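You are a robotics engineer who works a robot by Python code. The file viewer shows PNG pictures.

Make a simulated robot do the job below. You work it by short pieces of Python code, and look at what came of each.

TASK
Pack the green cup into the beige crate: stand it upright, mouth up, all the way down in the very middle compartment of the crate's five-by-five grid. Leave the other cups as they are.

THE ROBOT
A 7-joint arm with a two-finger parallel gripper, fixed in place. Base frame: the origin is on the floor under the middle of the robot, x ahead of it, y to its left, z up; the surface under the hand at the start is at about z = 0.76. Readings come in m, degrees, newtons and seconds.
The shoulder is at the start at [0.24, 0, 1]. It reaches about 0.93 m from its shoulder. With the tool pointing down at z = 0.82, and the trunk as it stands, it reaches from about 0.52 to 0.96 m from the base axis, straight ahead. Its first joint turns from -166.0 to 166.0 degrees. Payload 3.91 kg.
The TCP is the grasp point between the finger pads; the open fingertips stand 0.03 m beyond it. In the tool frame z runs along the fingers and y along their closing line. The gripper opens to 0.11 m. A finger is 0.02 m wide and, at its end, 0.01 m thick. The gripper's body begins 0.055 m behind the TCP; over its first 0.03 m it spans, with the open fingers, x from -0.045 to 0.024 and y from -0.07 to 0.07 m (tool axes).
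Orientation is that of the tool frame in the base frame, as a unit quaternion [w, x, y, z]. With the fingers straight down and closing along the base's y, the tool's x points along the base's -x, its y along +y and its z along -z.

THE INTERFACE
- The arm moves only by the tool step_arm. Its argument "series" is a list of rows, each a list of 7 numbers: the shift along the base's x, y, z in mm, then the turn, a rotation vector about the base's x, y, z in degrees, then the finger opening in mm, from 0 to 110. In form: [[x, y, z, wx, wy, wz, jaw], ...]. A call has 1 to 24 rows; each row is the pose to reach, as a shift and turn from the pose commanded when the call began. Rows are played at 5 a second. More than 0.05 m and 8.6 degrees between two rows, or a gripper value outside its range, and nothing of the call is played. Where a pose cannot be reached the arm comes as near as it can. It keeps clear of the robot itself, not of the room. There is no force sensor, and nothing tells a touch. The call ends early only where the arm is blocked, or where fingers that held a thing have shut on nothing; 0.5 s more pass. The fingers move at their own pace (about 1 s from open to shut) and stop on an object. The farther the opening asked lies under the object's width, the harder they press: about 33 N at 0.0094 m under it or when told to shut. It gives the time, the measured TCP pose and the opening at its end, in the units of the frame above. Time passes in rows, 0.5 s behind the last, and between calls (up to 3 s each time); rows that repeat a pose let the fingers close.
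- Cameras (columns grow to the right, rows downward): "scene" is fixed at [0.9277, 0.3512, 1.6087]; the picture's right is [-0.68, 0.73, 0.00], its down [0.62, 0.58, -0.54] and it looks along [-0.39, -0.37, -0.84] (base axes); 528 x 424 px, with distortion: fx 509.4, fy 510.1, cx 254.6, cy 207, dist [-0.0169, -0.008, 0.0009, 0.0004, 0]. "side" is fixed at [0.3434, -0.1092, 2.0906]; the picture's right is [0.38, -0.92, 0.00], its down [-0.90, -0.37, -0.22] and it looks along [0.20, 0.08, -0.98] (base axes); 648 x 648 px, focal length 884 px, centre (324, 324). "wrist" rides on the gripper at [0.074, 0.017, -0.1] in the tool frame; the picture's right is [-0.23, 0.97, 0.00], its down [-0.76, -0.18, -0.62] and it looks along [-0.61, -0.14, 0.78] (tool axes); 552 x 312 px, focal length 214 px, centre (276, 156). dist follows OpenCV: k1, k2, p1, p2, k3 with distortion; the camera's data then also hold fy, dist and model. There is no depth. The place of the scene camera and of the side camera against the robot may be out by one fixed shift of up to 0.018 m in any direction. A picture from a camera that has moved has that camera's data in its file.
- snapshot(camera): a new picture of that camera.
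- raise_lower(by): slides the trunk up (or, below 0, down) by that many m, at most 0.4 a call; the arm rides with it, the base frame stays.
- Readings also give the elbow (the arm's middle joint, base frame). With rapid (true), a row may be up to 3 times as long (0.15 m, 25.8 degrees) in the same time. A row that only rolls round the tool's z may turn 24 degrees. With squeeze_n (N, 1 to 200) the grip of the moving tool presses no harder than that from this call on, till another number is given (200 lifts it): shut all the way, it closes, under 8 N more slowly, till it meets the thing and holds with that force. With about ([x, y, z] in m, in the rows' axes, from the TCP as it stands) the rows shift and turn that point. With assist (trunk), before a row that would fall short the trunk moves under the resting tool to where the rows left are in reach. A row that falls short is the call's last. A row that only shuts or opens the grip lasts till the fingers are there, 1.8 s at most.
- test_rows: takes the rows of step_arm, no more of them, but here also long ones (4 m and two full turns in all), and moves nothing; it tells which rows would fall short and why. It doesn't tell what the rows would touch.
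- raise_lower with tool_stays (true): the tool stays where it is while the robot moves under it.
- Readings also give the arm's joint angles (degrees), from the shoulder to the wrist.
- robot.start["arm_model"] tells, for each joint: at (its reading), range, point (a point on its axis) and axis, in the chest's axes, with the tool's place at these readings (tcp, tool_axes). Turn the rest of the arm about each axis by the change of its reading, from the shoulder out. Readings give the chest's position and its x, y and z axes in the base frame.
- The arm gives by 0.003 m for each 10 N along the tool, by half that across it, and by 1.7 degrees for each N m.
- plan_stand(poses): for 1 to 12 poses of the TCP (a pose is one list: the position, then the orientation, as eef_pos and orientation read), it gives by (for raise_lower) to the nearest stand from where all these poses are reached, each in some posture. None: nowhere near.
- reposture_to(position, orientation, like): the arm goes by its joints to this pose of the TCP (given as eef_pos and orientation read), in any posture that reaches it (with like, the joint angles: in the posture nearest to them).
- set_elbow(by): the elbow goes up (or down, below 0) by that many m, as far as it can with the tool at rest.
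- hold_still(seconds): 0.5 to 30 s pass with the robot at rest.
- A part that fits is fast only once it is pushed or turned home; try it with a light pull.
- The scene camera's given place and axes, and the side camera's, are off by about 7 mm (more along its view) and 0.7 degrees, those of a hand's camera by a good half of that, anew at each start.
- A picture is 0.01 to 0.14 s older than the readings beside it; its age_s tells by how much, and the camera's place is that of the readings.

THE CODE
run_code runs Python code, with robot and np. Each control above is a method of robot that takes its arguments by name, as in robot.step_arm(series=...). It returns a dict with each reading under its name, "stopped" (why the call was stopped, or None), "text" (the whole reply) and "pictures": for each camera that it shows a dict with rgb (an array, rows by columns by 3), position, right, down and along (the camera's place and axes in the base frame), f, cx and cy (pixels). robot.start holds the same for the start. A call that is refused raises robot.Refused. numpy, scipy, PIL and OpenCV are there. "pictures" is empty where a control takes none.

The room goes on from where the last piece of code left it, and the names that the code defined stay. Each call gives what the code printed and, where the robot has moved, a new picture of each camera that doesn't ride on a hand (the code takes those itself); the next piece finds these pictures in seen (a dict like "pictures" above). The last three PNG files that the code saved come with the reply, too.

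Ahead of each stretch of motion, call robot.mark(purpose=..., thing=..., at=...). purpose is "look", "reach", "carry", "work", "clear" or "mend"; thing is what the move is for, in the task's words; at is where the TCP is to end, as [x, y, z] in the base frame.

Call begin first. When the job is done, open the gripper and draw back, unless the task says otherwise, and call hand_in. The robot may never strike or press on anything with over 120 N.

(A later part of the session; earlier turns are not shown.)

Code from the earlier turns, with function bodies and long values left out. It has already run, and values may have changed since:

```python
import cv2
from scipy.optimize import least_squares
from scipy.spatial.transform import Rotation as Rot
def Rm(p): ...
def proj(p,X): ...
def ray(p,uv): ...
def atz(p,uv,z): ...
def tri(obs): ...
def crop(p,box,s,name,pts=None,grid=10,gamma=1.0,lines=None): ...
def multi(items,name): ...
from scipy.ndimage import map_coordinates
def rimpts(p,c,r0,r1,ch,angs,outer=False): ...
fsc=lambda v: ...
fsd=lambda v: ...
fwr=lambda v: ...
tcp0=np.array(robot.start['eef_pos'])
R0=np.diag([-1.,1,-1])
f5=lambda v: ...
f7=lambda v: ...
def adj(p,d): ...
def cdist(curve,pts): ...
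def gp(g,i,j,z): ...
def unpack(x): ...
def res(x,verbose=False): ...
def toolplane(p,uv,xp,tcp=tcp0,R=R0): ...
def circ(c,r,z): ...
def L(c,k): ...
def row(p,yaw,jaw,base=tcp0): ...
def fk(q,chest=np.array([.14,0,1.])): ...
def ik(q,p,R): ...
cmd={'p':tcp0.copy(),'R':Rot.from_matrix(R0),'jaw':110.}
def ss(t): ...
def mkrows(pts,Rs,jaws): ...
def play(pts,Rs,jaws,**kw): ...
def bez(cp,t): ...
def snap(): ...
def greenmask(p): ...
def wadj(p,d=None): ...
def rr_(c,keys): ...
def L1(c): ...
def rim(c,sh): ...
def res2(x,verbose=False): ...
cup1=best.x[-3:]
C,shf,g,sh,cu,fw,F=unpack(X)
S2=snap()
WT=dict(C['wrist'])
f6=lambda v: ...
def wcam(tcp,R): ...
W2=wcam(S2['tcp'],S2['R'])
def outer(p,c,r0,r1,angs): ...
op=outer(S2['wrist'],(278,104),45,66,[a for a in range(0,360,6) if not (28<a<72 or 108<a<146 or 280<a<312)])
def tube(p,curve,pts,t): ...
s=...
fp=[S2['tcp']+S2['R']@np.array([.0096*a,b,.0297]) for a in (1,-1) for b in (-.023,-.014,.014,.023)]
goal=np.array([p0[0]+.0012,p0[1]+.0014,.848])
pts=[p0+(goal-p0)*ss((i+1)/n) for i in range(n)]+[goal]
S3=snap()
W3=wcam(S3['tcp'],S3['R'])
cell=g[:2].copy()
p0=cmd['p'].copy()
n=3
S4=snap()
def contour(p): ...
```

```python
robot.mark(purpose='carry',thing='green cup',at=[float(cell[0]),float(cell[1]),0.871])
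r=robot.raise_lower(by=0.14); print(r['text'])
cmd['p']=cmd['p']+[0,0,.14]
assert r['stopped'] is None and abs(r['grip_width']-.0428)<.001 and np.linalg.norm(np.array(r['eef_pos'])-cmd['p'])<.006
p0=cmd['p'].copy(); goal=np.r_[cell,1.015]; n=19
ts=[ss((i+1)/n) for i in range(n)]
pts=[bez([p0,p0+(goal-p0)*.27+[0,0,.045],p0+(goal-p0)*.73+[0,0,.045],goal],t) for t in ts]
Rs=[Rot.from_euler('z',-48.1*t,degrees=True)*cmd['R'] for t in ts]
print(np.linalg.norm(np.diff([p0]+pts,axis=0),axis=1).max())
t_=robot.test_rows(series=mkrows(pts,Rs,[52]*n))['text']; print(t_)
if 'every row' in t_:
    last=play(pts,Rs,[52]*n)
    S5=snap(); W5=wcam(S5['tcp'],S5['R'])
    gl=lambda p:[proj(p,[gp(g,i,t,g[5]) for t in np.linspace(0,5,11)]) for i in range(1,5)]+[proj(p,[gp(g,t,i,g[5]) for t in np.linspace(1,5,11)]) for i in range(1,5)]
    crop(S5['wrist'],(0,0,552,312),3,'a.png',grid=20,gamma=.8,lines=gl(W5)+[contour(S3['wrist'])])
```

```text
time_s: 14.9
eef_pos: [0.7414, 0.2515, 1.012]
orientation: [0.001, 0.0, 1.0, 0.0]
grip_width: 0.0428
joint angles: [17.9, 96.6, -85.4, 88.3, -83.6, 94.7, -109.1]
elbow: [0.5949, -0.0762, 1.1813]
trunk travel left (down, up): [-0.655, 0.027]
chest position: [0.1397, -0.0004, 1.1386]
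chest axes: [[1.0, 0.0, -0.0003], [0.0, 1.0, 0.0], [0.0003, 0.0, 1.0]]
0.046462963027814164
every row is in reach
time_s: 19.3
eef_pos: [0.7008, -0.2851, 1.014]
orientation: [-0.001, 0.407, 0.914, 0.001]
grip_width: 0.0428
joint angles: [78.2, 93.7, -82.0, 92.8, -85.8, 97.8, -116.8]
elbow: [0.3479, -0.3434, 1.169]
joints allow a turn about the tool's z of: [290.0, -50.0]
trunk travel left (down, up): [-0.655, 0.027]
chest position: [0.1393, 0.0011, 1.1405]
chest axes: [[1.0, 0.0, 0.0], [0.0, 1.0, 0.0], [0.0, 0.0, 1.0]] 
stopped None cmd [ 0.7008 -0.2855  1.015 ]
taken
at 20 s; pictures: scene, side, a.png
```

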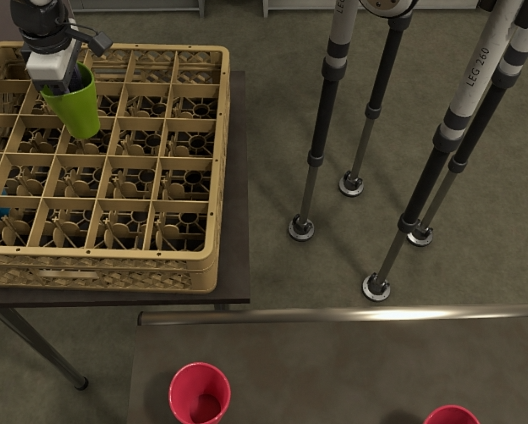

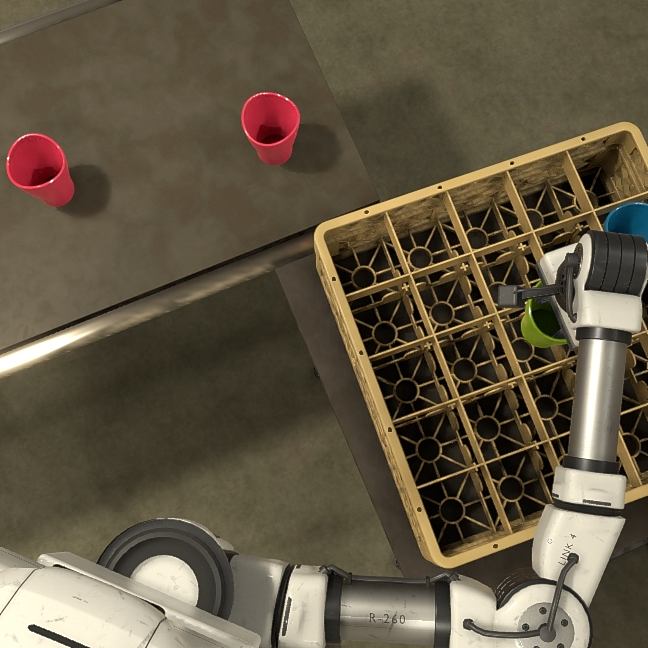

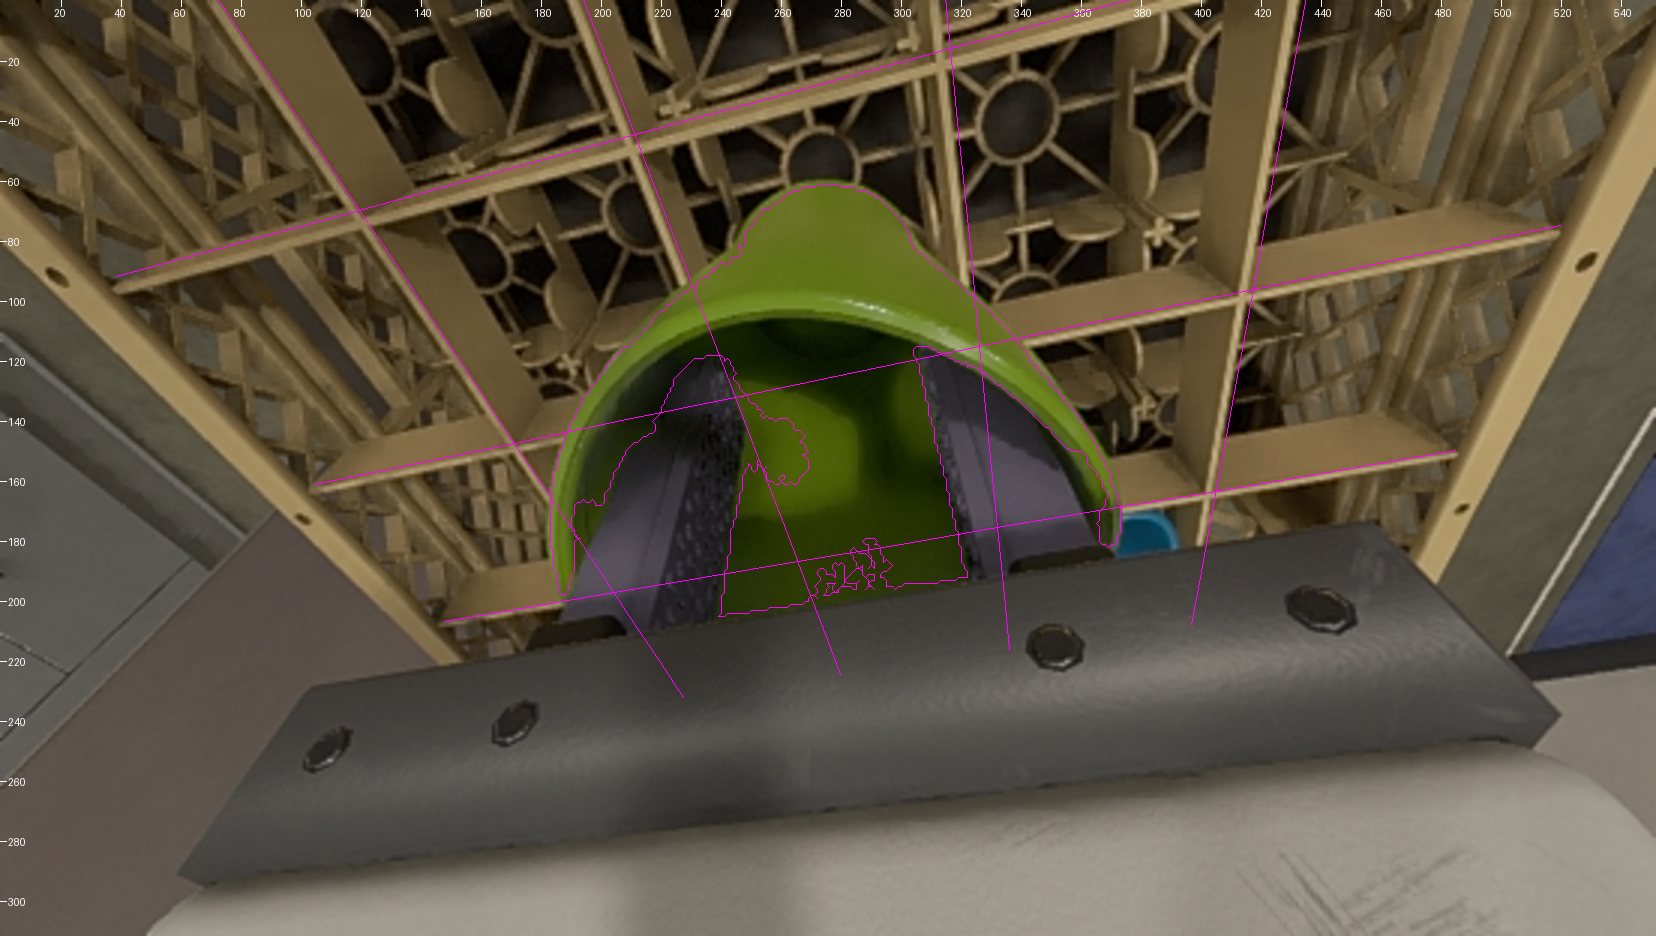

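```python
def ridge(p,Wc,g,segs,half=7,wid=.0032):
    im=p['rgb'].astype(float).sum(2); out=[]
    for ax,k,t0,t1 in segs:
        for t in np.arange(t0,t1,.06):
            q=(lambda t,d=0: gp(g,k+d,t,g[5])) if ax==0 else (lambda t,d=0: gp(g,t,k+d,g[5]))
            u=proj(Wc,[q(t),q(t+.01),q(t,wid/g[3])]); d=u[1]-u[0]; d/=np.linalg.norm(d); nn=np.array([-d[1],d[0]]); w=abs((u[2]-u[0])@nn)
            if not(8<u[0,0]<im.shape[1]-8 and 8<u[0,1]<im.shape[0]-8): continue
            s=np.arange(-half,half,.1)
            f=lambda o: np.mean([map_coordinates(im,[u[0,1]+(s+o)*nn[1]+e*d[1],u[0,0]+(s+o)*nn[0]+e*d[0]],order=1) for e in (-2,-1,0,1,2)],0)
            mid=(f(0)+f(-w/4)+f(w/4))/3; a=mid-f(-w/2-1); b=mid-f(w/2+1)
            sc_=np.minimum(a,b)+.15*(a+b); j=sc_.argmax(); out.append((ax,k,u[0]+s[j]*nn))
    return out
def gres(Wc,g,obs):
    r=[]
    for ax,k,u in obs:
        e=proj(Wc,[gp(g,k,2,g[5]),gp(g,k,3,g[5])] if ax==0 else [gp(g,2.5,k,g[5]),gp(g,3.5,k,g[5])]); d=e[1]-e[0]; d/=np.linalg.norm(d); w=u-e[0]; r.append(d[0]*w[1]-d[1]*w[0])
    return np.array(r)
def gfit(Wc,obs,pitch=None):
    def mk(x):
        q=g.copy(); q[[0,1,2,5]]=x
        if pitch: q[3]=q[4]=pitch
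        return q
    s=least_squares(lambda x:gres(Wc,mk(x),obs),g[[0,1,2,5]],x_scale=.01,loss='soft_l1',f_scale=.5); return mk(s.x),s
segs5=[(0,2,1.15,1.85),(0,2,2.15,2.85),(0,2,3.15,3.85),(0,2,4.15,4.9),(0,3,.1,.85),(0,3,1.15,1.8),(0,3,4.15,4.9),(0,4,.1,.85),(0,4,1.1,1.35),(0,4,4.4,4.9),(1,1,2.15,2.85),(1,1,3.15,3.85),(1,2,2.1,2.65),(1,3,1.75,1.95),(1,3,2.1,2.45),(1,4,1.5,1.9),(1,4,2.15,2.9)]
ob5=ridge(S5['wrist'],W5,g,segs5); g5,s=gfit(W5,ob5); ob5=ridge(S5['wrist'],W5,g5,segs5,half=3); g5,s=gfit(W5,ob5)
print(g5,np.degrees(g5[2]),s.fun.std(),s.fun.round(1))
print('cell in tool',S5['R'].T@(gp(g5,2.5,2.5,g5[5])-S5['tcp']))
# cup in the tool frame
op5=outer(S4['wrist'],(277,175),75,100,list(range(168,222,3))+list(range(340,362,3)))
im=S4['wrist']['rgb'][...,1].astype(float); top=[]
for u in range(235,311,5):
    v=np.arange(90,112,.1); f=lambda d: map_coordinates(im,[v+d,u+0*v],order=1); top.append((u,v[(f(1)-f(-1)).argmax()]))
op5=np.r_[op5,top]; bp=outer(S4['wrist'],(275,91),26,36,range(205,336,8))
W4=wcam(np.zeros(3),R0)
for rad in [.040,.0408]:
    s=least_squares(lambda c: tube(W4,rim(c[:3],[c[3],rad,0,.0057]),op5,.002),[0,0,-1.24,.027],x_scale=[.01,.01,1,.01],loss='soft_l1'); print('rim rel',rad,s.x,s.fun.std())
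rimrel=s.x
for zb in [-.08,-.083,-.086]:
    s=least_squares(lambda c: cdist(proj(W4,circ(c,c[2],zb)),bp),[0,0,.027],x_scale=.01); print('base rel',zb,s.x,s.fun.std())
def cuplines(S,cam):
    T=lambda Q: S['tcp']+(S['R']@R0.T@Q.T).T
    return [proj(cam,T(rim(rimrel[:3],[rimrel[3],.0408,0,.0057]))),proj(cam,T(circ([0,0],.027,-.083)))]
sq=lambda cam,g:[proj(cam,[gp(g,i,j,g[5]) for i,j in [(2,2),(3,2),(3,3),(2,3),(2,2)]])]
crop(S5['wrist'],(80,0,470,220),4,'a.png',grid=20,gamma=.8,lines=gl(W5)[:0]+sq(W5,g5)+cuplines(S5,W5),pts=[o[2] for o in ob5])
multi([(S5['scene'],(20,50,135,170),7,dict(lines=cuplines(S5,C['scene'])+sq(C['scene'],g),gamma=.7)),(S5['side'],(485,270,600,390),7,dict(lines=cuplines(S5,C['side'])+sq(C['side'],g),gamma=.7))],'b.png')
```

```text
[ 0.7013 -0.29   -0.8387  0.0911  0.091   0.9032  0.8356  0.788 ] -48.05127214612684 0.20048348038007358 [-0.1 -0.  -0.1 -0.   0.1 -0.  -0.  -0.  -0.   0.1  0.1 -0.1 -0.   0.1
 -0.2  0.1 -0.  -0.1 -0.  -0.1 -0.1 -0.1 -0.  -0.  -0.  -0.2 -0.  -0.2
 -0.1 -0.  -0.  -0.1 -0.2 -0.1 -0.  -0.1 -0.  -0.  -0.  -0.1 -0.1 -0.2
 -0.1 -0.1 -0.1 -0.1 -0.1  0.   0.  -0.1 -0.1  0.   0.   0.   0.   0.
  0.  -0.1  0.   0.   0.   0.   0.   0.   0.   0.   0.2  0.2  0.1  0.2
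  0.2  0.2  0.2  0.2  0.3  0.4  0.3  0.2  0.2  0.   0.   0.   0.   0.1
  0.1  0.   0.  -0.1  0.   0.   0.   0.1  0.   0.1  0.   0.1  0.2  0.5
  0.6  0.6  0.6  0.5  0.5  0.7  1.   0.3 -0.3 -0.2 -0.2 -0.2 -0.2 -0.2
 -0.1 -0.2 -0.1 -0.2 -0.1 -0.1 -0.1 -0.1 -0.  -0.1 -0.1 -0.1 -0.1 -0.1
 -0.  -0.  -0.1 -0.2  0.3  0.3  0.1 -0.   0.2  0.2  0.1  0.2  0.1  0.1
  0.3  0.3  0.3  0.3  0.2  0.2  0.2  0.2  0.2  0.2  0.1  0.1  0.1  0.
  0.1  0.   0.   0.  -0.1  0.  -0.2 -0.1 -0.1 -0.2 -0.2 -0.2 -0.2 -0.1
  0.   0.1]
cell in tool [-0.0043 -0.0031  0.1108]
rim rel 0.04 [-0.0007  0.0001 -1.1785  0.0265] 0.2868953827560528
rim rel 0.0408 [ 0.0006 -0.0002 -1.1797  0.0252] 0.30585422176165666
base rel -0.08 [-0.0007  0.0002  0.0274] 0.11281122096023859
base rel -0.083 [ 0.0005 -0.0001  0.0279] 0.11281122096023855
base rel -0.086 [ 0.0017 -0.0003  0.0284] 0.11281122096023036
at 20 s; pictures: a.png, b.png
```

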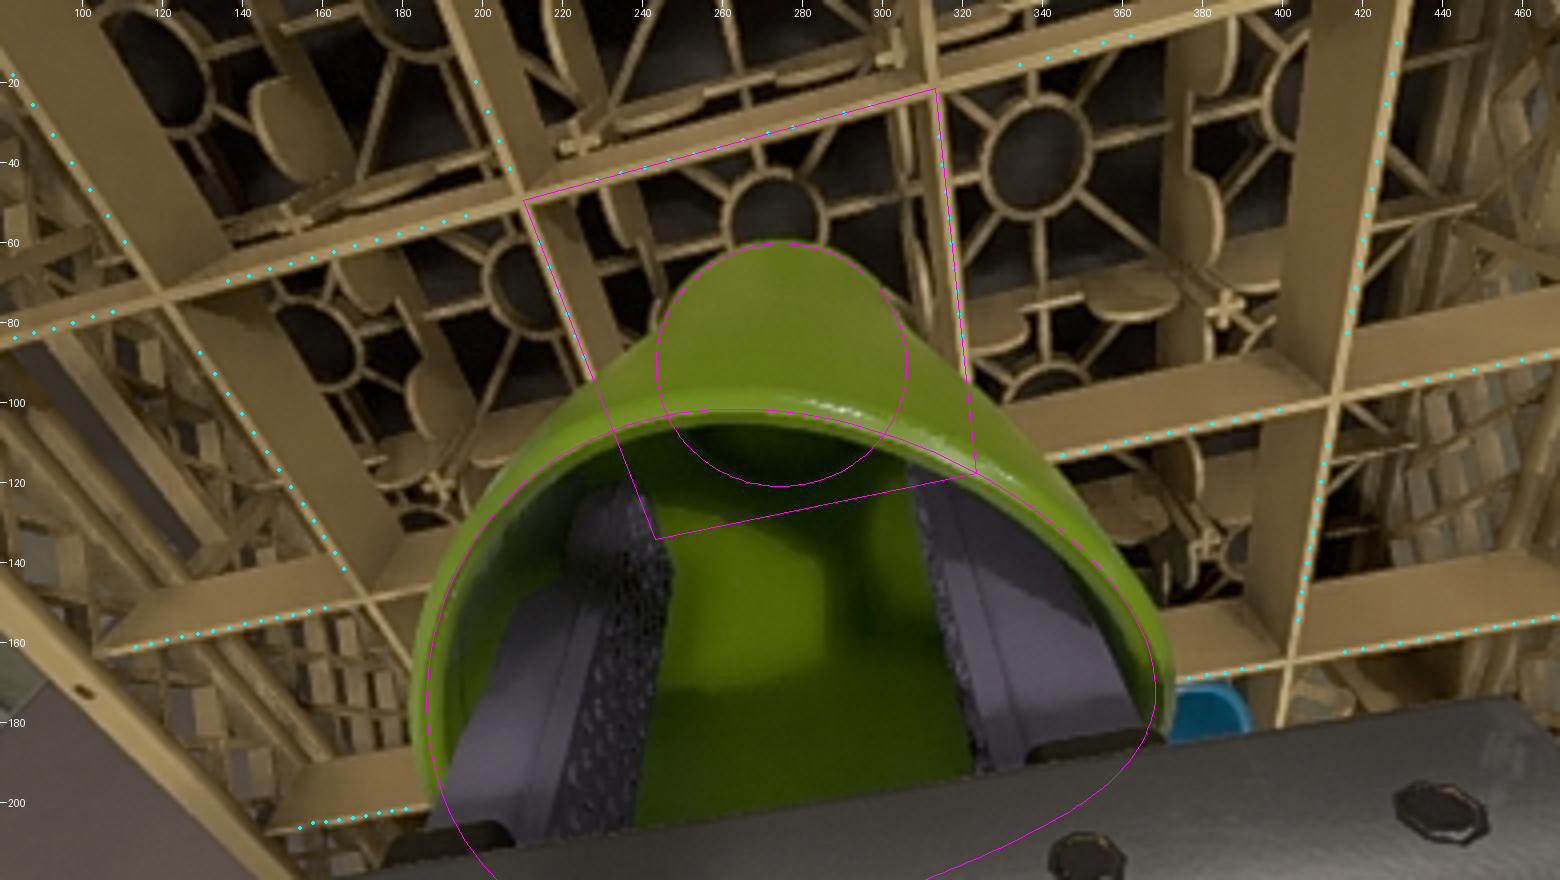

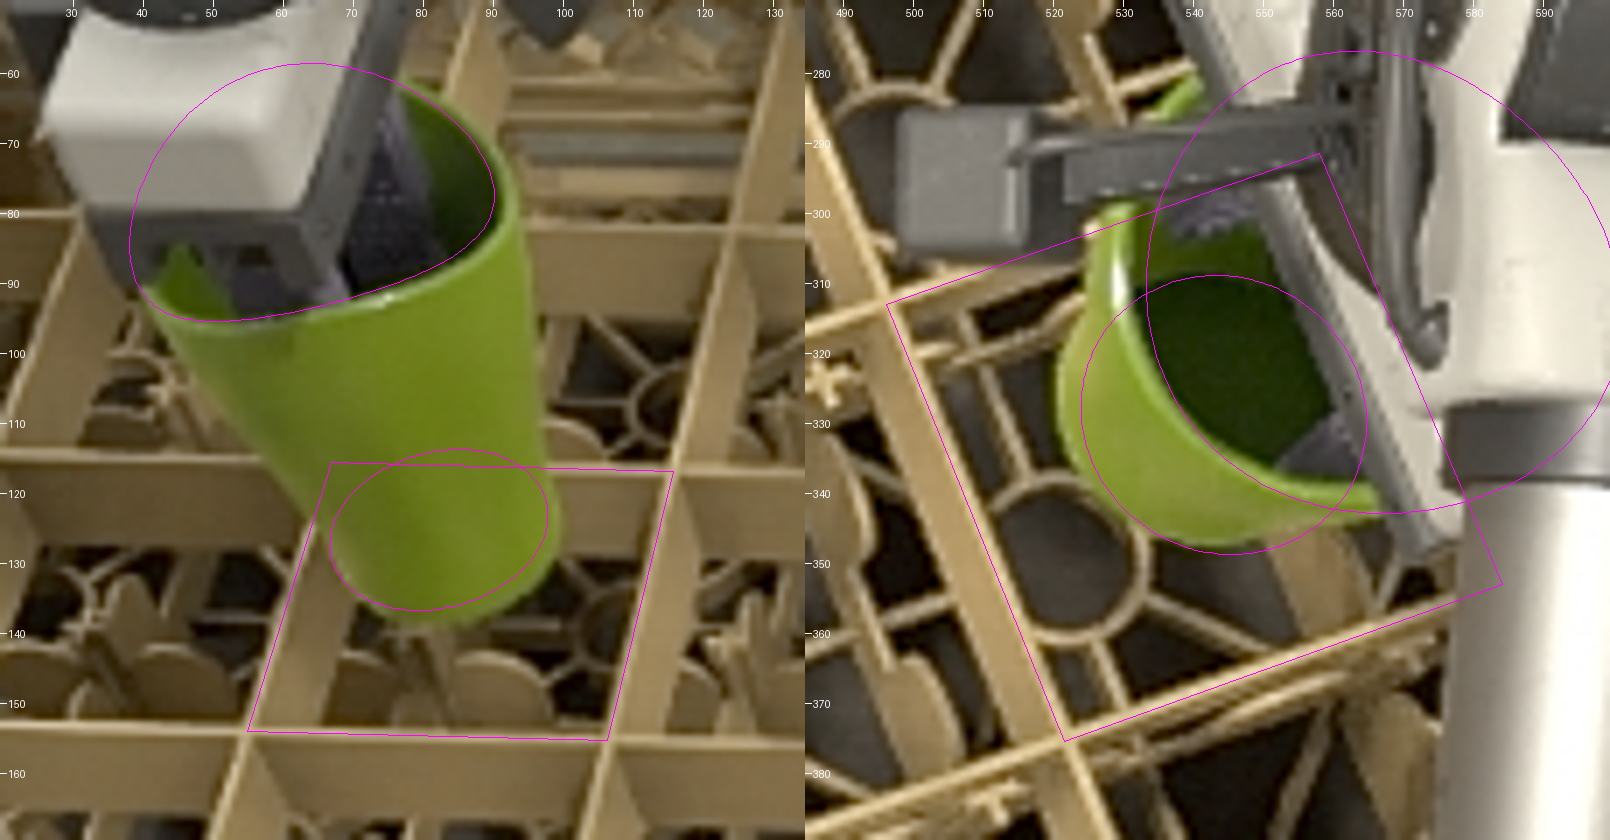

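```python
p0=cmd['p'].copy(); cell=g5[:2].copy(); goal=np.r_[cell+[0.0002,-0.0002],.908]; n=7
pts=[bez([p0,np.r_[goal[:2],.97],goal],ss((i+1)/n)) for i in range(n)]
robot.mark(purpose='carry',thing='green cup',at=[float(cell[0]),float(cell[1]),0.870])
last=play(pts,[cmd['R']]*n,[52]*n)
S6=snap(); W6=wcam(S6['tcp'],S6['R'])
crop(S6['wrist'],(0,0,552,312),3,'a.png',grid=20,gamma=.8,lines=[proj(W6,[gp(g5,i,t,g5[5]) for t in (1,5)]) for i in (2,3)]+[proj(W6,[gp(g5,t,i,g5[5]) for t in (1.7,4)]) for i in (1,2,3,4)]+[contour(S3['wrist'])])
multi([(S6['scene'],(30,70,145,190),7,dict(gamma=.7)),(S6['side'],(475,260,600,380),7,dict(gamma=.7))],'b.png')
```

```text
time_s: 21.8
eef_pos: [0.7011, -0.2914, 0.9076]
orientation: [-0.001, 0.407, 0.914, 0.001]
grip_width: 0.0428
joint angles: [78.9, 86.3, -90.5, 93.1, -93.6, 89.8, -117.7]
elbow: [0.3443, -0.3447, 1.1168]
joints allow a turn about the tool's z of: [290.0, -50.0]
trunk travel left (down, up): [-0.655, 0.027]
chest position: [0.1393, 0.0011, 1.1404]
chest axes: [[1.0, 0.0, 0.0], [0.0, 1.0, 0.0], [0.0, 0.0, 1.0]] 
stopped None cmd [ 0.7015 -0.2902  0.908 ]
taken
at 22 s; pictures: scene, side, a.png, b.png
```

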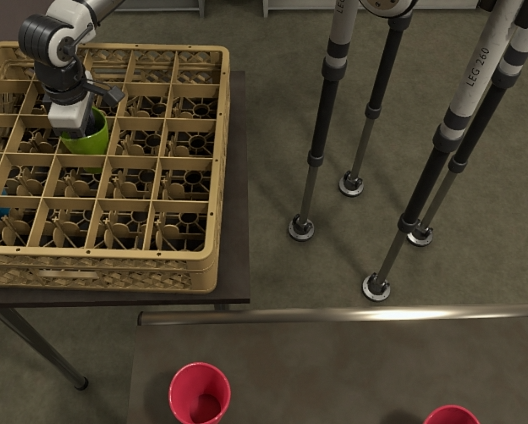

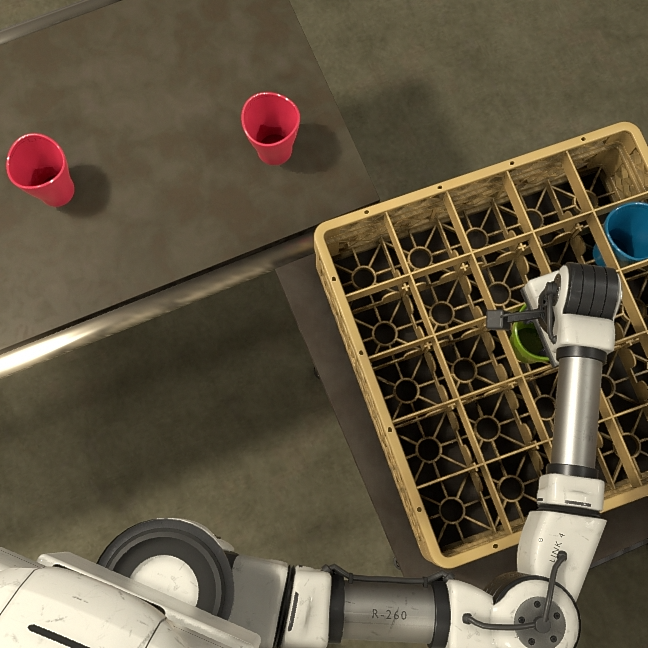

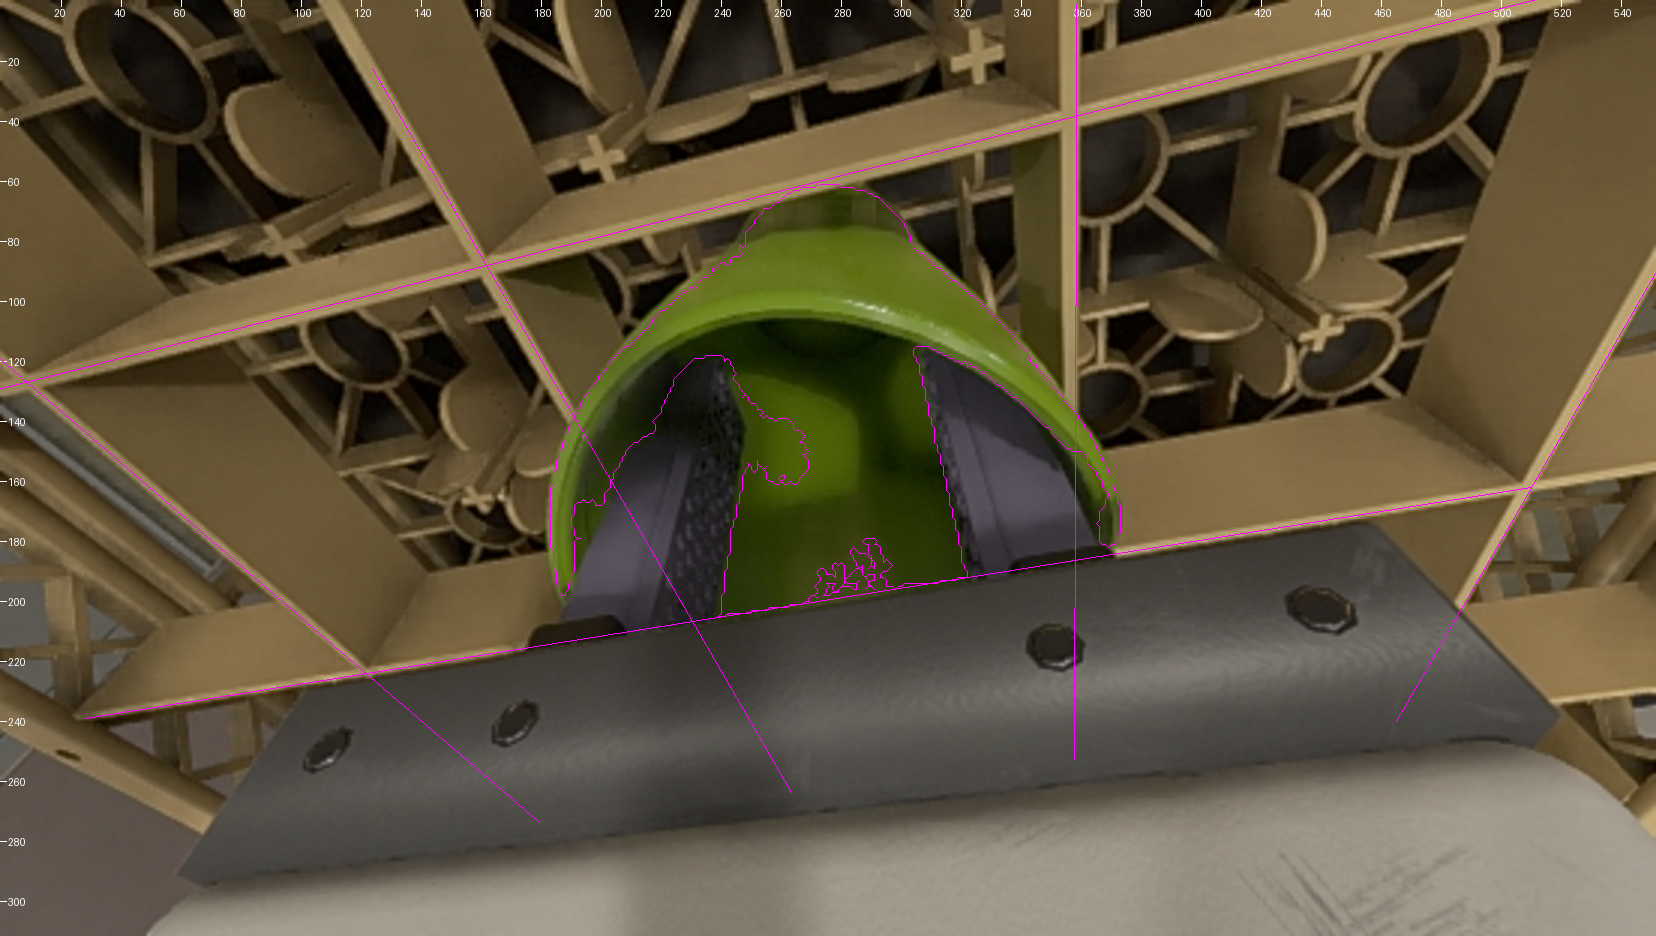

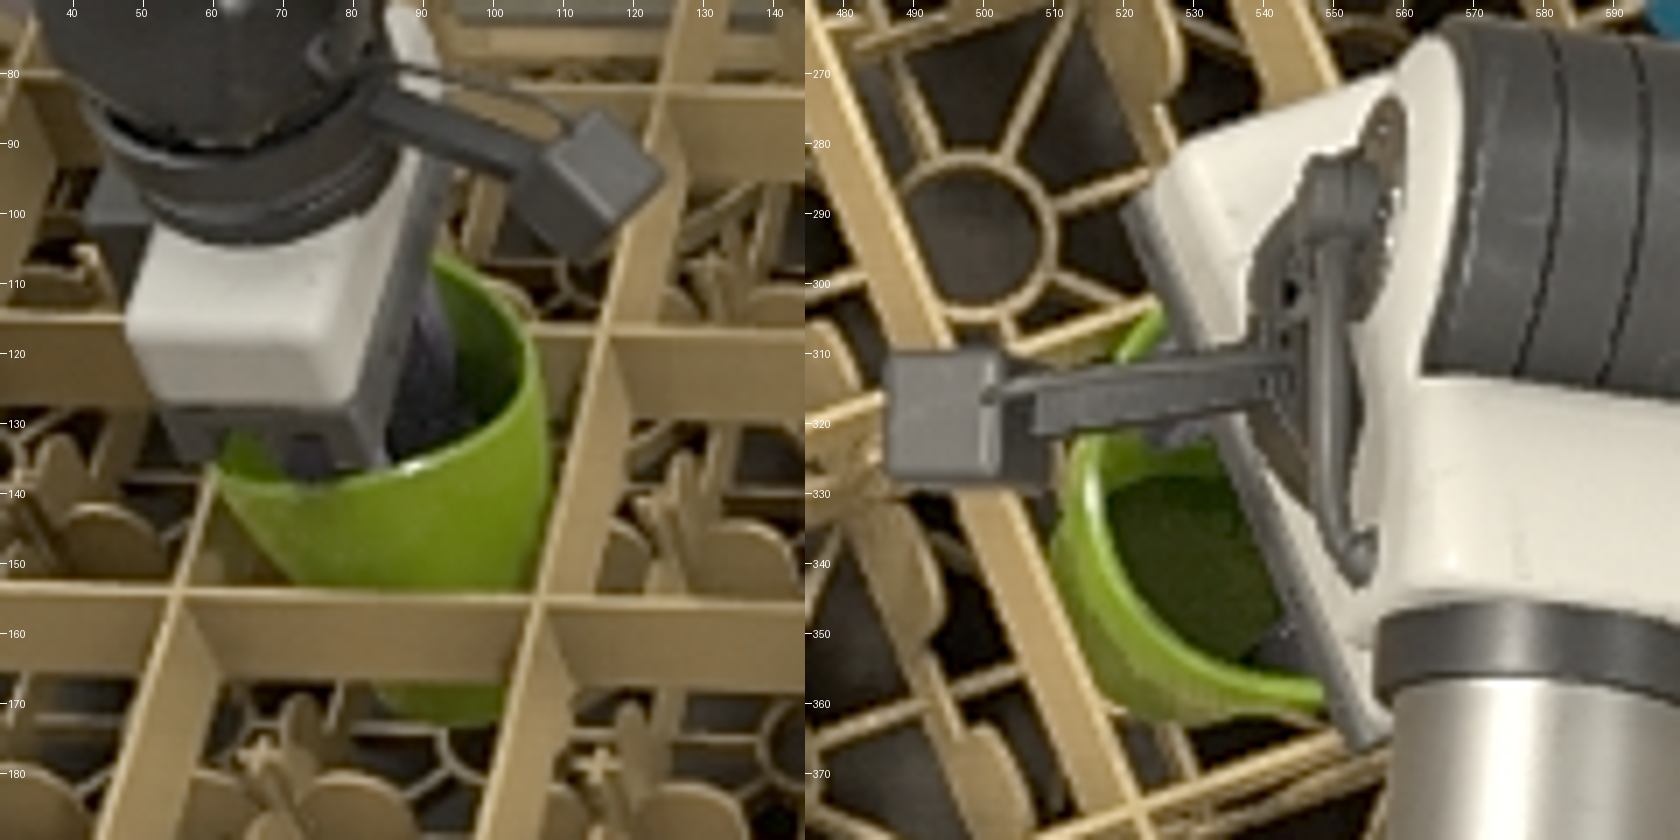

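```python
segs6=[(0,2,1.4,1.9),(0,2,2.1,2.9),(0,2,3.1,3.85),(0,3,1.1,1.8),(0,3,3.55,3.9),(0,3,4.1,4.8),(1,1,2.65,2.9),(1,2,1.9,1.95),(1,2,2.2,2.5),(1,3,1.65,1.95),(1,3,2.1,2.3),(1,4,2.15,2.9)]
ob6=ridge(S6['wrist'],W6,g5,segs6); g6,s=gfit(W6,ob6); ob6=ridge(S6['wrist'],W6,g6,segs6,half=3); g6,s=gfit(W6,ob6)
print(g6,np.degrees(g6[2]),s.fun.std())
print('cell in tool',S6['R'].T@(gp(g6,2.5,2.5,g6[5])-S6['tcp']), 'base',gp(g6,2.5,2.5,g6[5])-S6['tcp'])
# floor depth by fitting the floor rings' brightness
def ringscore(p,cam,g,cells,z,r,dx=0,dy=0):
    im=p['rgb'].astype(float).sum(2); v=[]
    for i,j in cells:
        u=proj(cam,circ(gp(g,i-.5,j-.5,0)[:2]+[dx,dy],r,z)); v.append(map_coordinates(im,[u[:,1],u[:,0]],order=1,mode='nearest').mean())
    return np.mean(v)
from scipy.optimize import minimize
for nm,p,cam,gg,cells in [('w6',S6['wrist'],W6,g6,[(2,4),(3,4),(3,1),(4,1),(4,2)]),('w5',S5['wrist'],W5,g5,[(3,2),(3,3),(3,4),(3,5),(2,5)]),('side',S6['side'],C['side'],g,[(1,1),(1,2),(1,3),(1,4),(1,5),(2,1),(2,2),(2,3),(2,4),(2,5),(3,1),(3,2),(3,4)])]:
    zs=np.arange(.775,.8,.001); z0=zs[np.argmax([ringscore(p,cam,gg,cells,z,.0175) for z in zs])]
    m=minimize(lambda x:-ringscore(p,cam,gg,cells,z0+x[0]/1e3,.0175+x[1]/1e3,x[2]/1e3,x[3]/1e3),np.zeros(4),method='Nelder-Mead',options=dict(initial_simplex=np.r_[np.zeros((1,4)),np.eye(4)]))
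    print(nm,z0,z0+m.x[0]/1e3,m.x,gg[5]-z0-m.x[0]/1e3)
crop(S6['wrist'],(0,0,552,240),3,'a.png',grid=20,gamma=.8,lines=sq(W6,g6)+[proj(W6,circ(gp(g6,i-.5,j-.5,0),.0175,.787)) for i,j in [(2,4),(3,4),(3,1),(4,1),(4,2)]],pts=[o[2] for o in ob6])
# cup height from the scene picture above the crate
o5=outer(S5['scene'],(83,125),9,19,range(0,150,10)); print(o5.round(1))
off=gp(g,2.5,2.5,g[5])-gp(g5,2.5,2.5,g5[5]); print(off)
SS=dict(S5); SS['tcp']=S5['tcp']+off
s=least_squares(lambda c: cdist(proj(C['scene'],circ(SS['tcp'],c[0],SS['tcp'][2]+c[1])),o5),[.027,-.083],x_scale=.01); print(s.x,s.fun.round(1))
multi([(S5['scene'],(20,50,135,170),7,dict(lines=cuplines(SS,C['scene']),gamma=.7)),(S5['side'],(485,270,600,390),7,dict(lines=cuplines(SS,C['side']),gamma=.7))],'b.png')
```

```text
[ 0.7009 -0.2907 -0.8387  0.0911  0.091   0.9026  0.8356  0.788 ] -48.05359147908809 0.3626791147143173
cell in tool [0.0006 0.0003 0.005 ] base [-0.0002  0.0007 -0.005 ]
w6 0.785 0.7858483425429733 [ 0.8483  0.01   -0.4465  0.9339] 0.11674365275086229
w5 0.786 0.7859560788332164 [-0.0439 -0.0507  0.0472  0.2935] 0.1172439997646615
side 0.787 0.7886068539130947 [ 1.6069  0.0145 -0.3886 -0.2232] 0.11583661968998694
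[[ 99.5 125. ]
 [ 99.  127.8]
 [ 98.  130.5]
 [ 96.4 132.8]
 [ 94.2 134.4]
 [ 92.1 135.8]
 [ 89.8 136.9]
 [ 87.6 137.6]
 [ 85.3 138. ]
 [ 83.  138.5]
 [ 80.6 138.5]
 [ 78.1 138.4]
 [ 75.6 137.8]
 [ 73.1 136.8]
 [ 71.  135. ]]
[-0.0005  0.0045  0.0012]
[ 0.027  -0.0861] [-0.2 -0.2  0.1  0.2 -0.   0.   0.  -0.1 -0.2 -0.  -0.1  0.1  0.1  0.2
  0.1]
at 22 s; pictures: a.png, b.png
```

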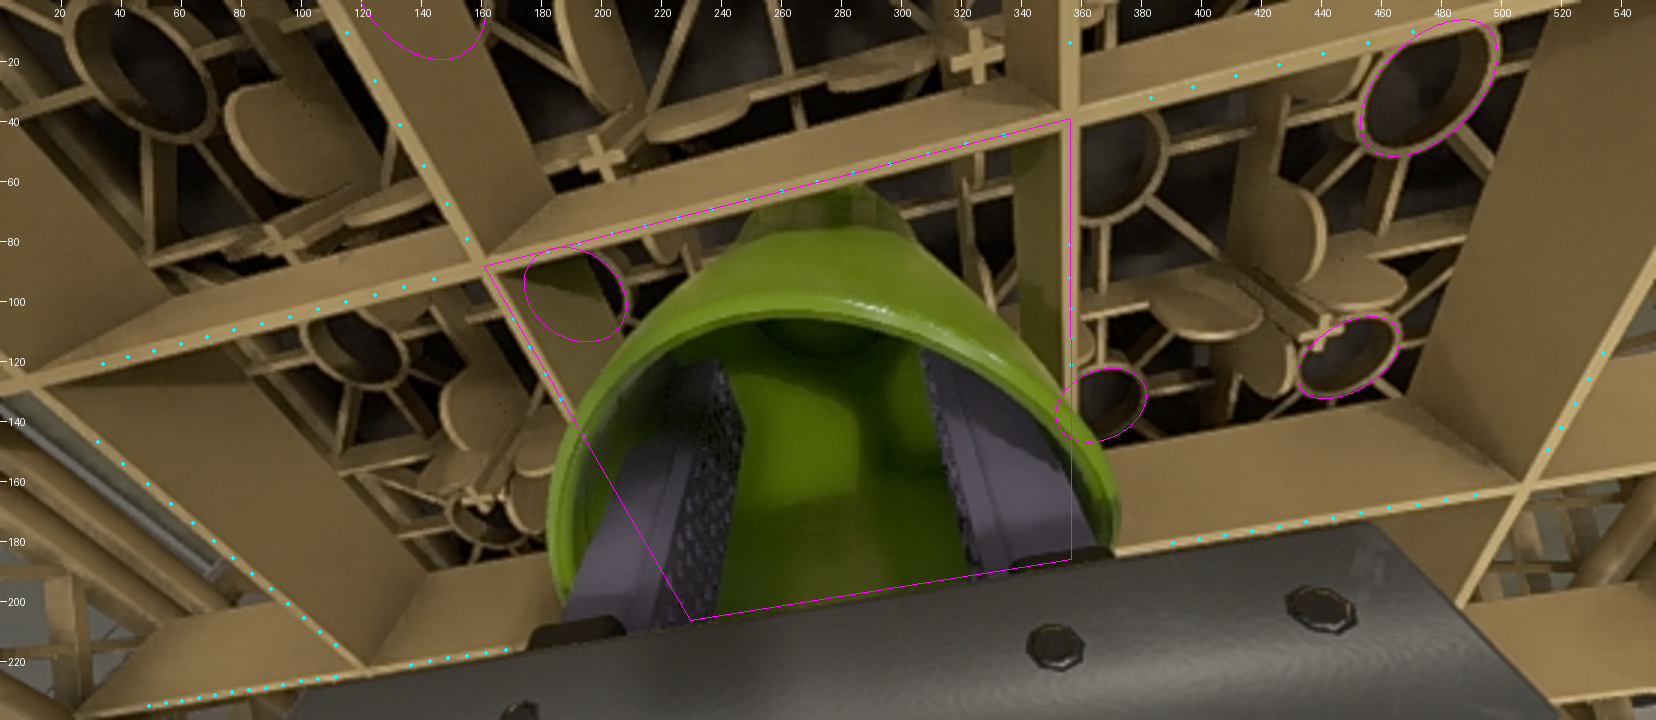

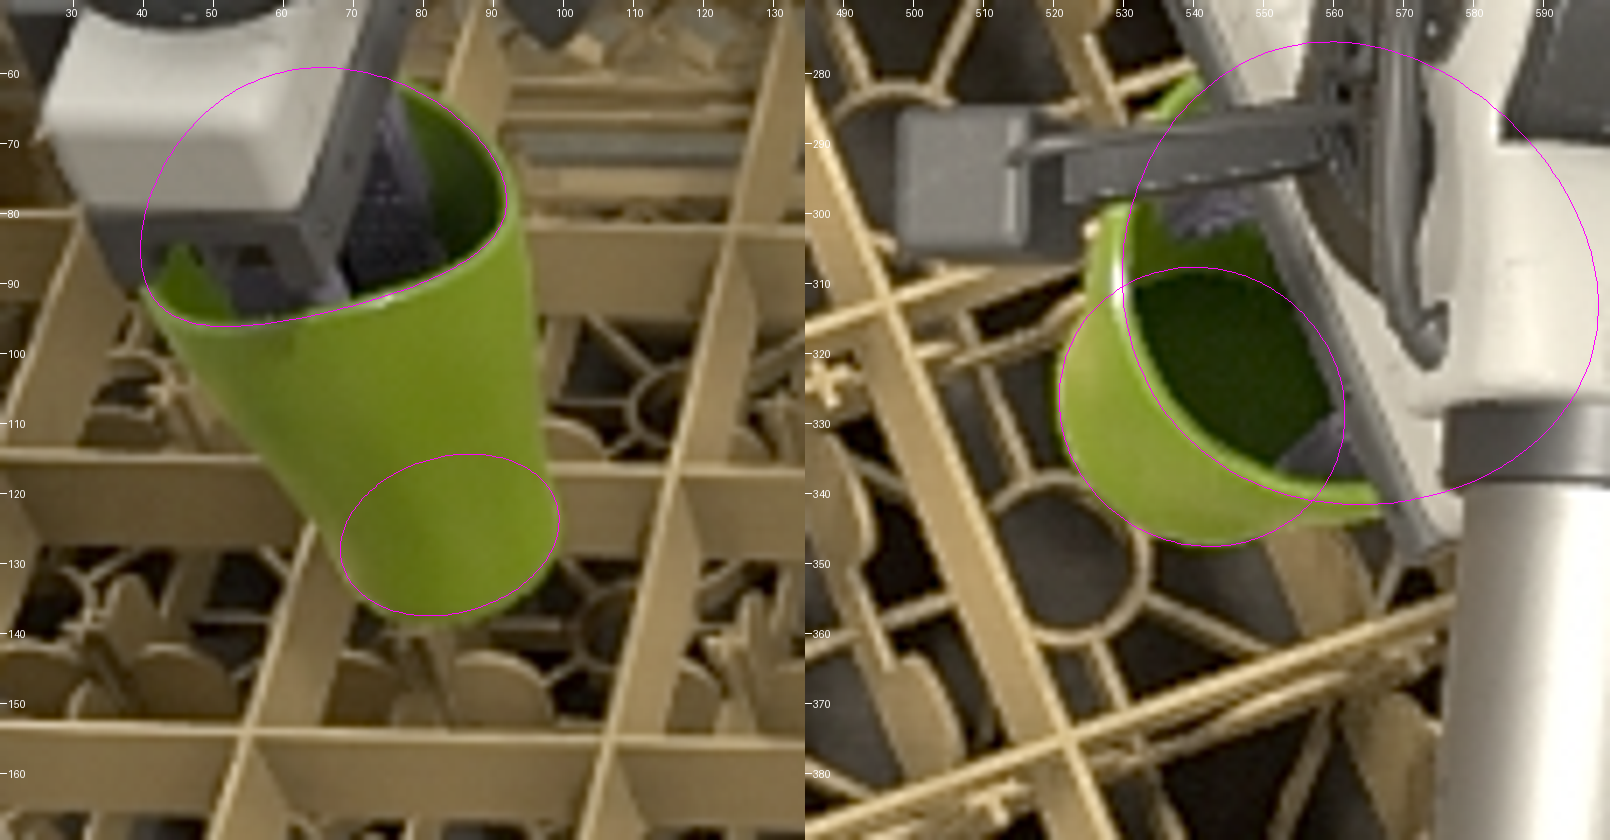

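```python
p0=cmd['p'].copy(); goal=p0+[-.0003,.0007,-.0358]; n=6
pts=[bez([p0,np.r_[goal[:2],.893],goal],ss((i+1)/n)) for i in range(n)]
robot.mark(purpose='carry',thing='green cup',at=[float(v) for v in goal])
last=play(pts,[cmd['R']]*n,[52]*n)
S7=snap(); W7=wcam(S7['tcp'],S7['R'])
segs7=[(0,2,1.4,1.9),(0,2,2.1,2.3),(0,2,2.7,2.9),(0,2,3.1,3.6),(1,2,1.75,1.95),(1,2,2.08,2.3),(1,3,1.65,1.95),(1,3,2.08,2.3)]
ob7=ridge(S7['wrist'],W7,g6,segs7); g7,s=gfit(W7,ob7); print(s.fun.std(),'cell in tool',S7['R'].T@(gp(g7,2.5,2.5,g7[5])-S7['tcp']))
crop(S7['wrist'],(0,0,552,312),3,'a.png',grid=20,gamma=.8,lines=sq(W7,g7)+[contour(S3['wrist'])])
```

```text
time_s: 24.1
eef_pos: [0.6998, -0.2903, 0.8719]
orientation: [-0.002, 0.407, 0.914, 0.001]
grip_width: 0.0428
joint angles: [78.8, 83.9, -93.3, 92.6, -96.1, 87.0, -117.8]
elbow: [0.3407, -0.346, 1.1001]
joints allow a turn about the tool's z of: [300.0, -50.0]
trunk travel left (down, up): [-0.655, 0.027]
chest position: [0.1393, 0.0011, 1.1405]
chest axes: [[1.0, 0.0, 0.0], [0.0, 1.0, 0.0], [0.0, 0.0, 1.0]] 
stopped None cmd [ 0.7012 -0.2895  0.8722]
taken
0.20658184663324786 cell in tool [-0.0005 -0.0001 -0.0307]
at 25 s; pictures: scene, side, a.png
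```

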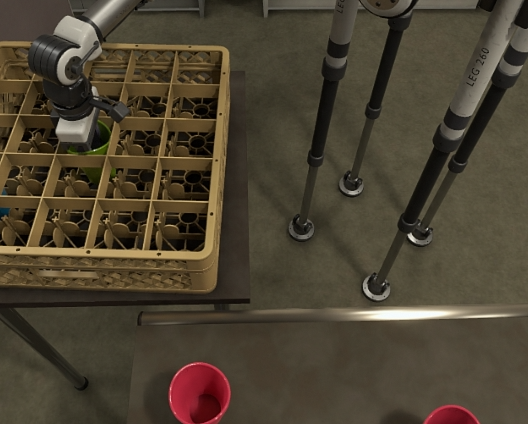

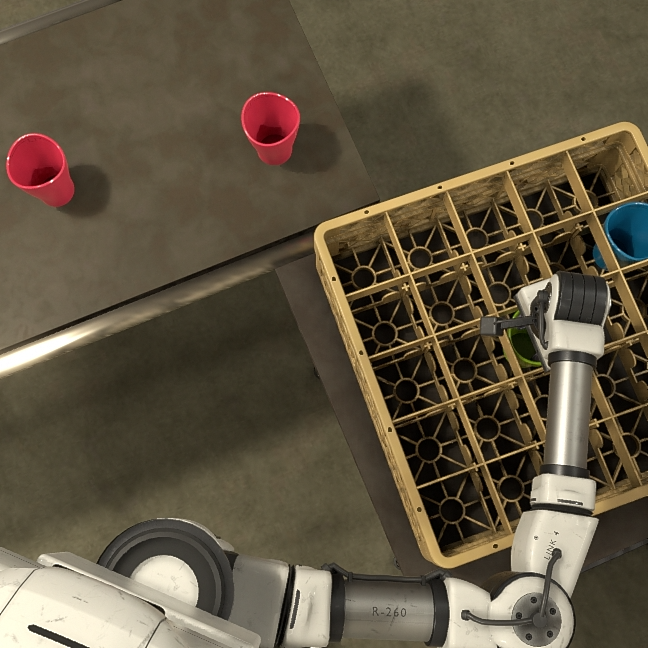

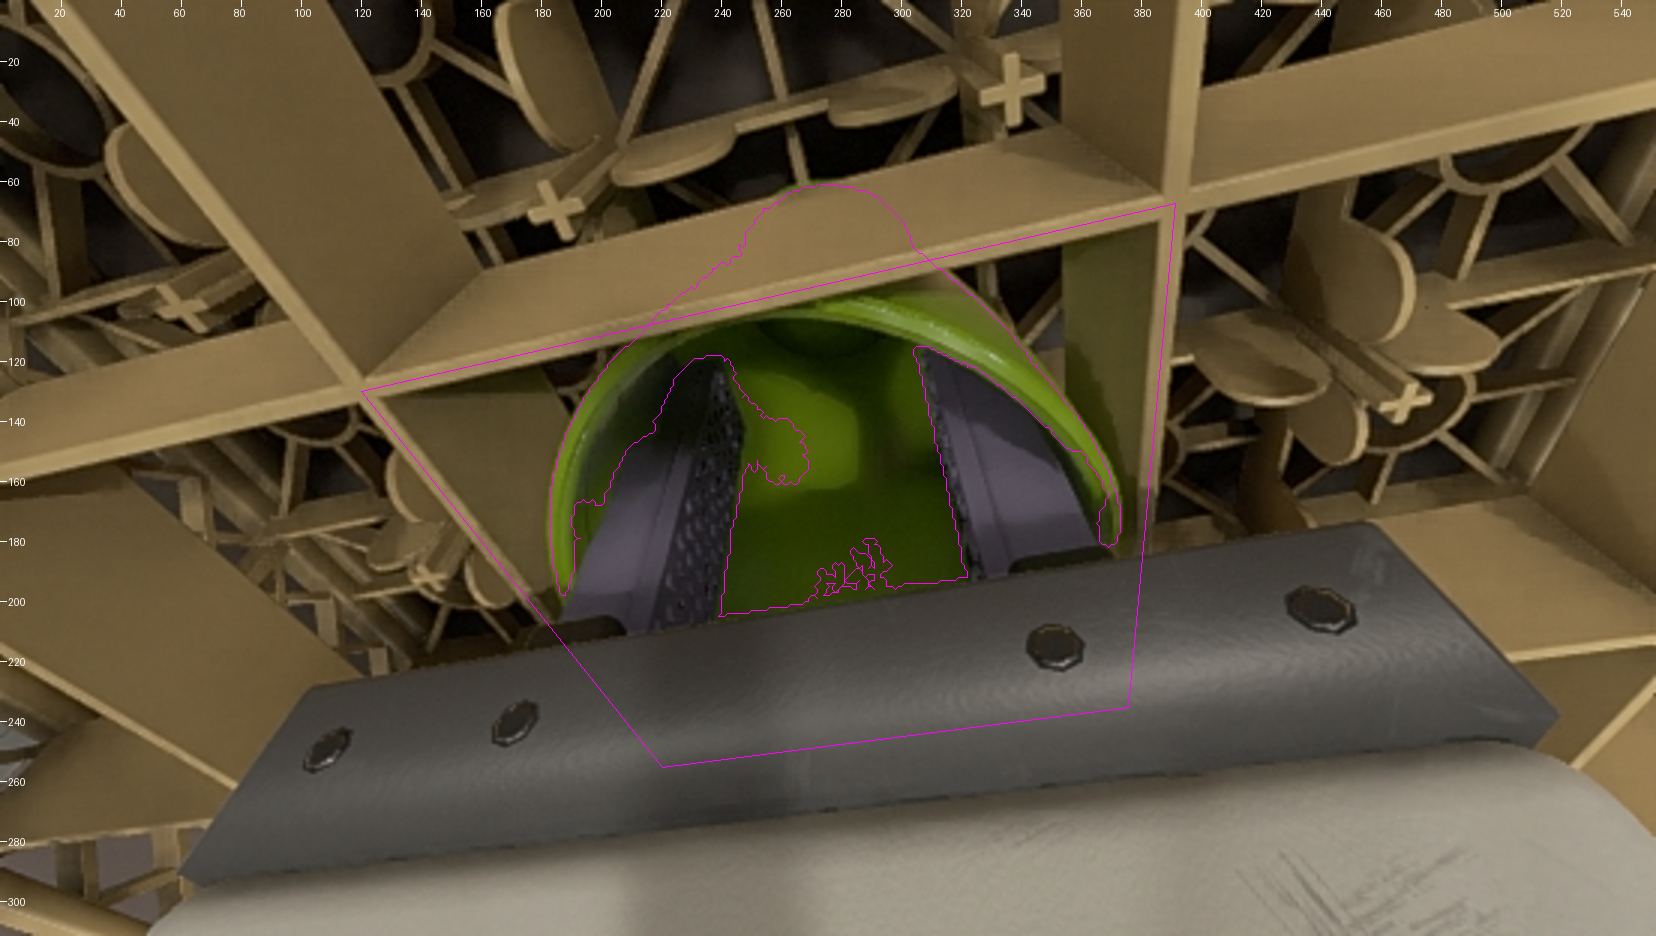

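```python
p0=cmd['p'].copy(); goal=p0+[0,0,.18]; n=11
robot.mark(purpose='clear',thing='green cup',at=[float(v) for v in goal])
last=play([p0],[cmd['R']],[26])
S8=snap()
crop(S8['wrist'],(100,30,440,230),4,'a.png',grid=20,gamma=.8,lines=sq(W7,g7)+[contour(S3['wrist'])])
assert last['grip_width']<.03
pts=[p0+(goal-p0)*ss((i+1)/n) for i in range(n)]
jaws=[26]*6+[45,66,88,110,110]
print([round(p[2],3) for p in pts])
last=play(pts,[cmd['R']]*n,jaws)
S9=snap(); W9=wcam(S9['tcp'],S9['R'])
crop(S9['wrist'],(0,0,552,312),3,'b.png',grid=20,gamma=.8)
SS=dict(S7); SS['tcp']=S7['tcp']+gp(g,2.5,2.5,g[5])-gp(g7,2.5,2.5,g7[5])
multi([(S9['scene'],(30,90,145,210),7,dict(lines=cuplines(SS,C['scene']),gamma=.7)),(S9['side'],(480,270,600,390),7,dict(lines=cuplines(SS,C['side']),gamma=.7))],'c.png')
```

```text
time_s: 25.7
eef_pos: [0.6999, -0.2903, 0.8719]
orientation: [-0.001, 0.407, 0.914, 0.001]
grip_width: 0.0256
joint angles: [78.8, 83.9, -93.4, 92.6, -96.1, 87.0, -117.8]
elbow: [0.3407, -0.346, 1.1001]
joints allow a turn about the tool's z of: [300.0, -50.0]
trunk travel left (down, up): [-0.655, 0.027]
chest position: [0.1393, 0.0011, 1.1404]
chest axes: [[1.0, 0.0, 0.0], [0.0, 1.0, 0.0], [0.0, 0.0, 1.0]] 
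stopped None cmd [ 0.7012 -0.2895  0.8722]
taken
[np.float64(0.876), np.float64(0.888), np.float64(0.905), np.float64(0.926), np.float64(0.95), np.float64(0.974), np.float64(0.998), np.float64(1.019), np.float64(1.037), np.float64(1.048), np.float64(1.052)]
time_s: 28.3
eef_pos: [0.7009, -0.2895, 1.0527]
orientation: [0.001, 0.407, 0.914, 0.001]
grip_width: 0.1097
joint angles: [77.9, 96.8, -79.8, 90.8, -83.0, 100.0, -117.9]
elbow: [0.349, -0.3413, 1.1901]
joints allow a turn about the tool's z of: [290.0, -50.0]
trunk travel left (down, up): [-0.655, 0.027]
chest position: [0.1393, 0.0001, 1.1399]
chest axes: [[1.0, 0.0, 0.0], [0.0, 1.0, 0.0], [0.0, 0.0, 1.0]] 
stopped None cmd [ 0.7012 -0.2895  1.0522]
taken
at 28 s; pictures: scene, side, a.png, b.png, c.png
```

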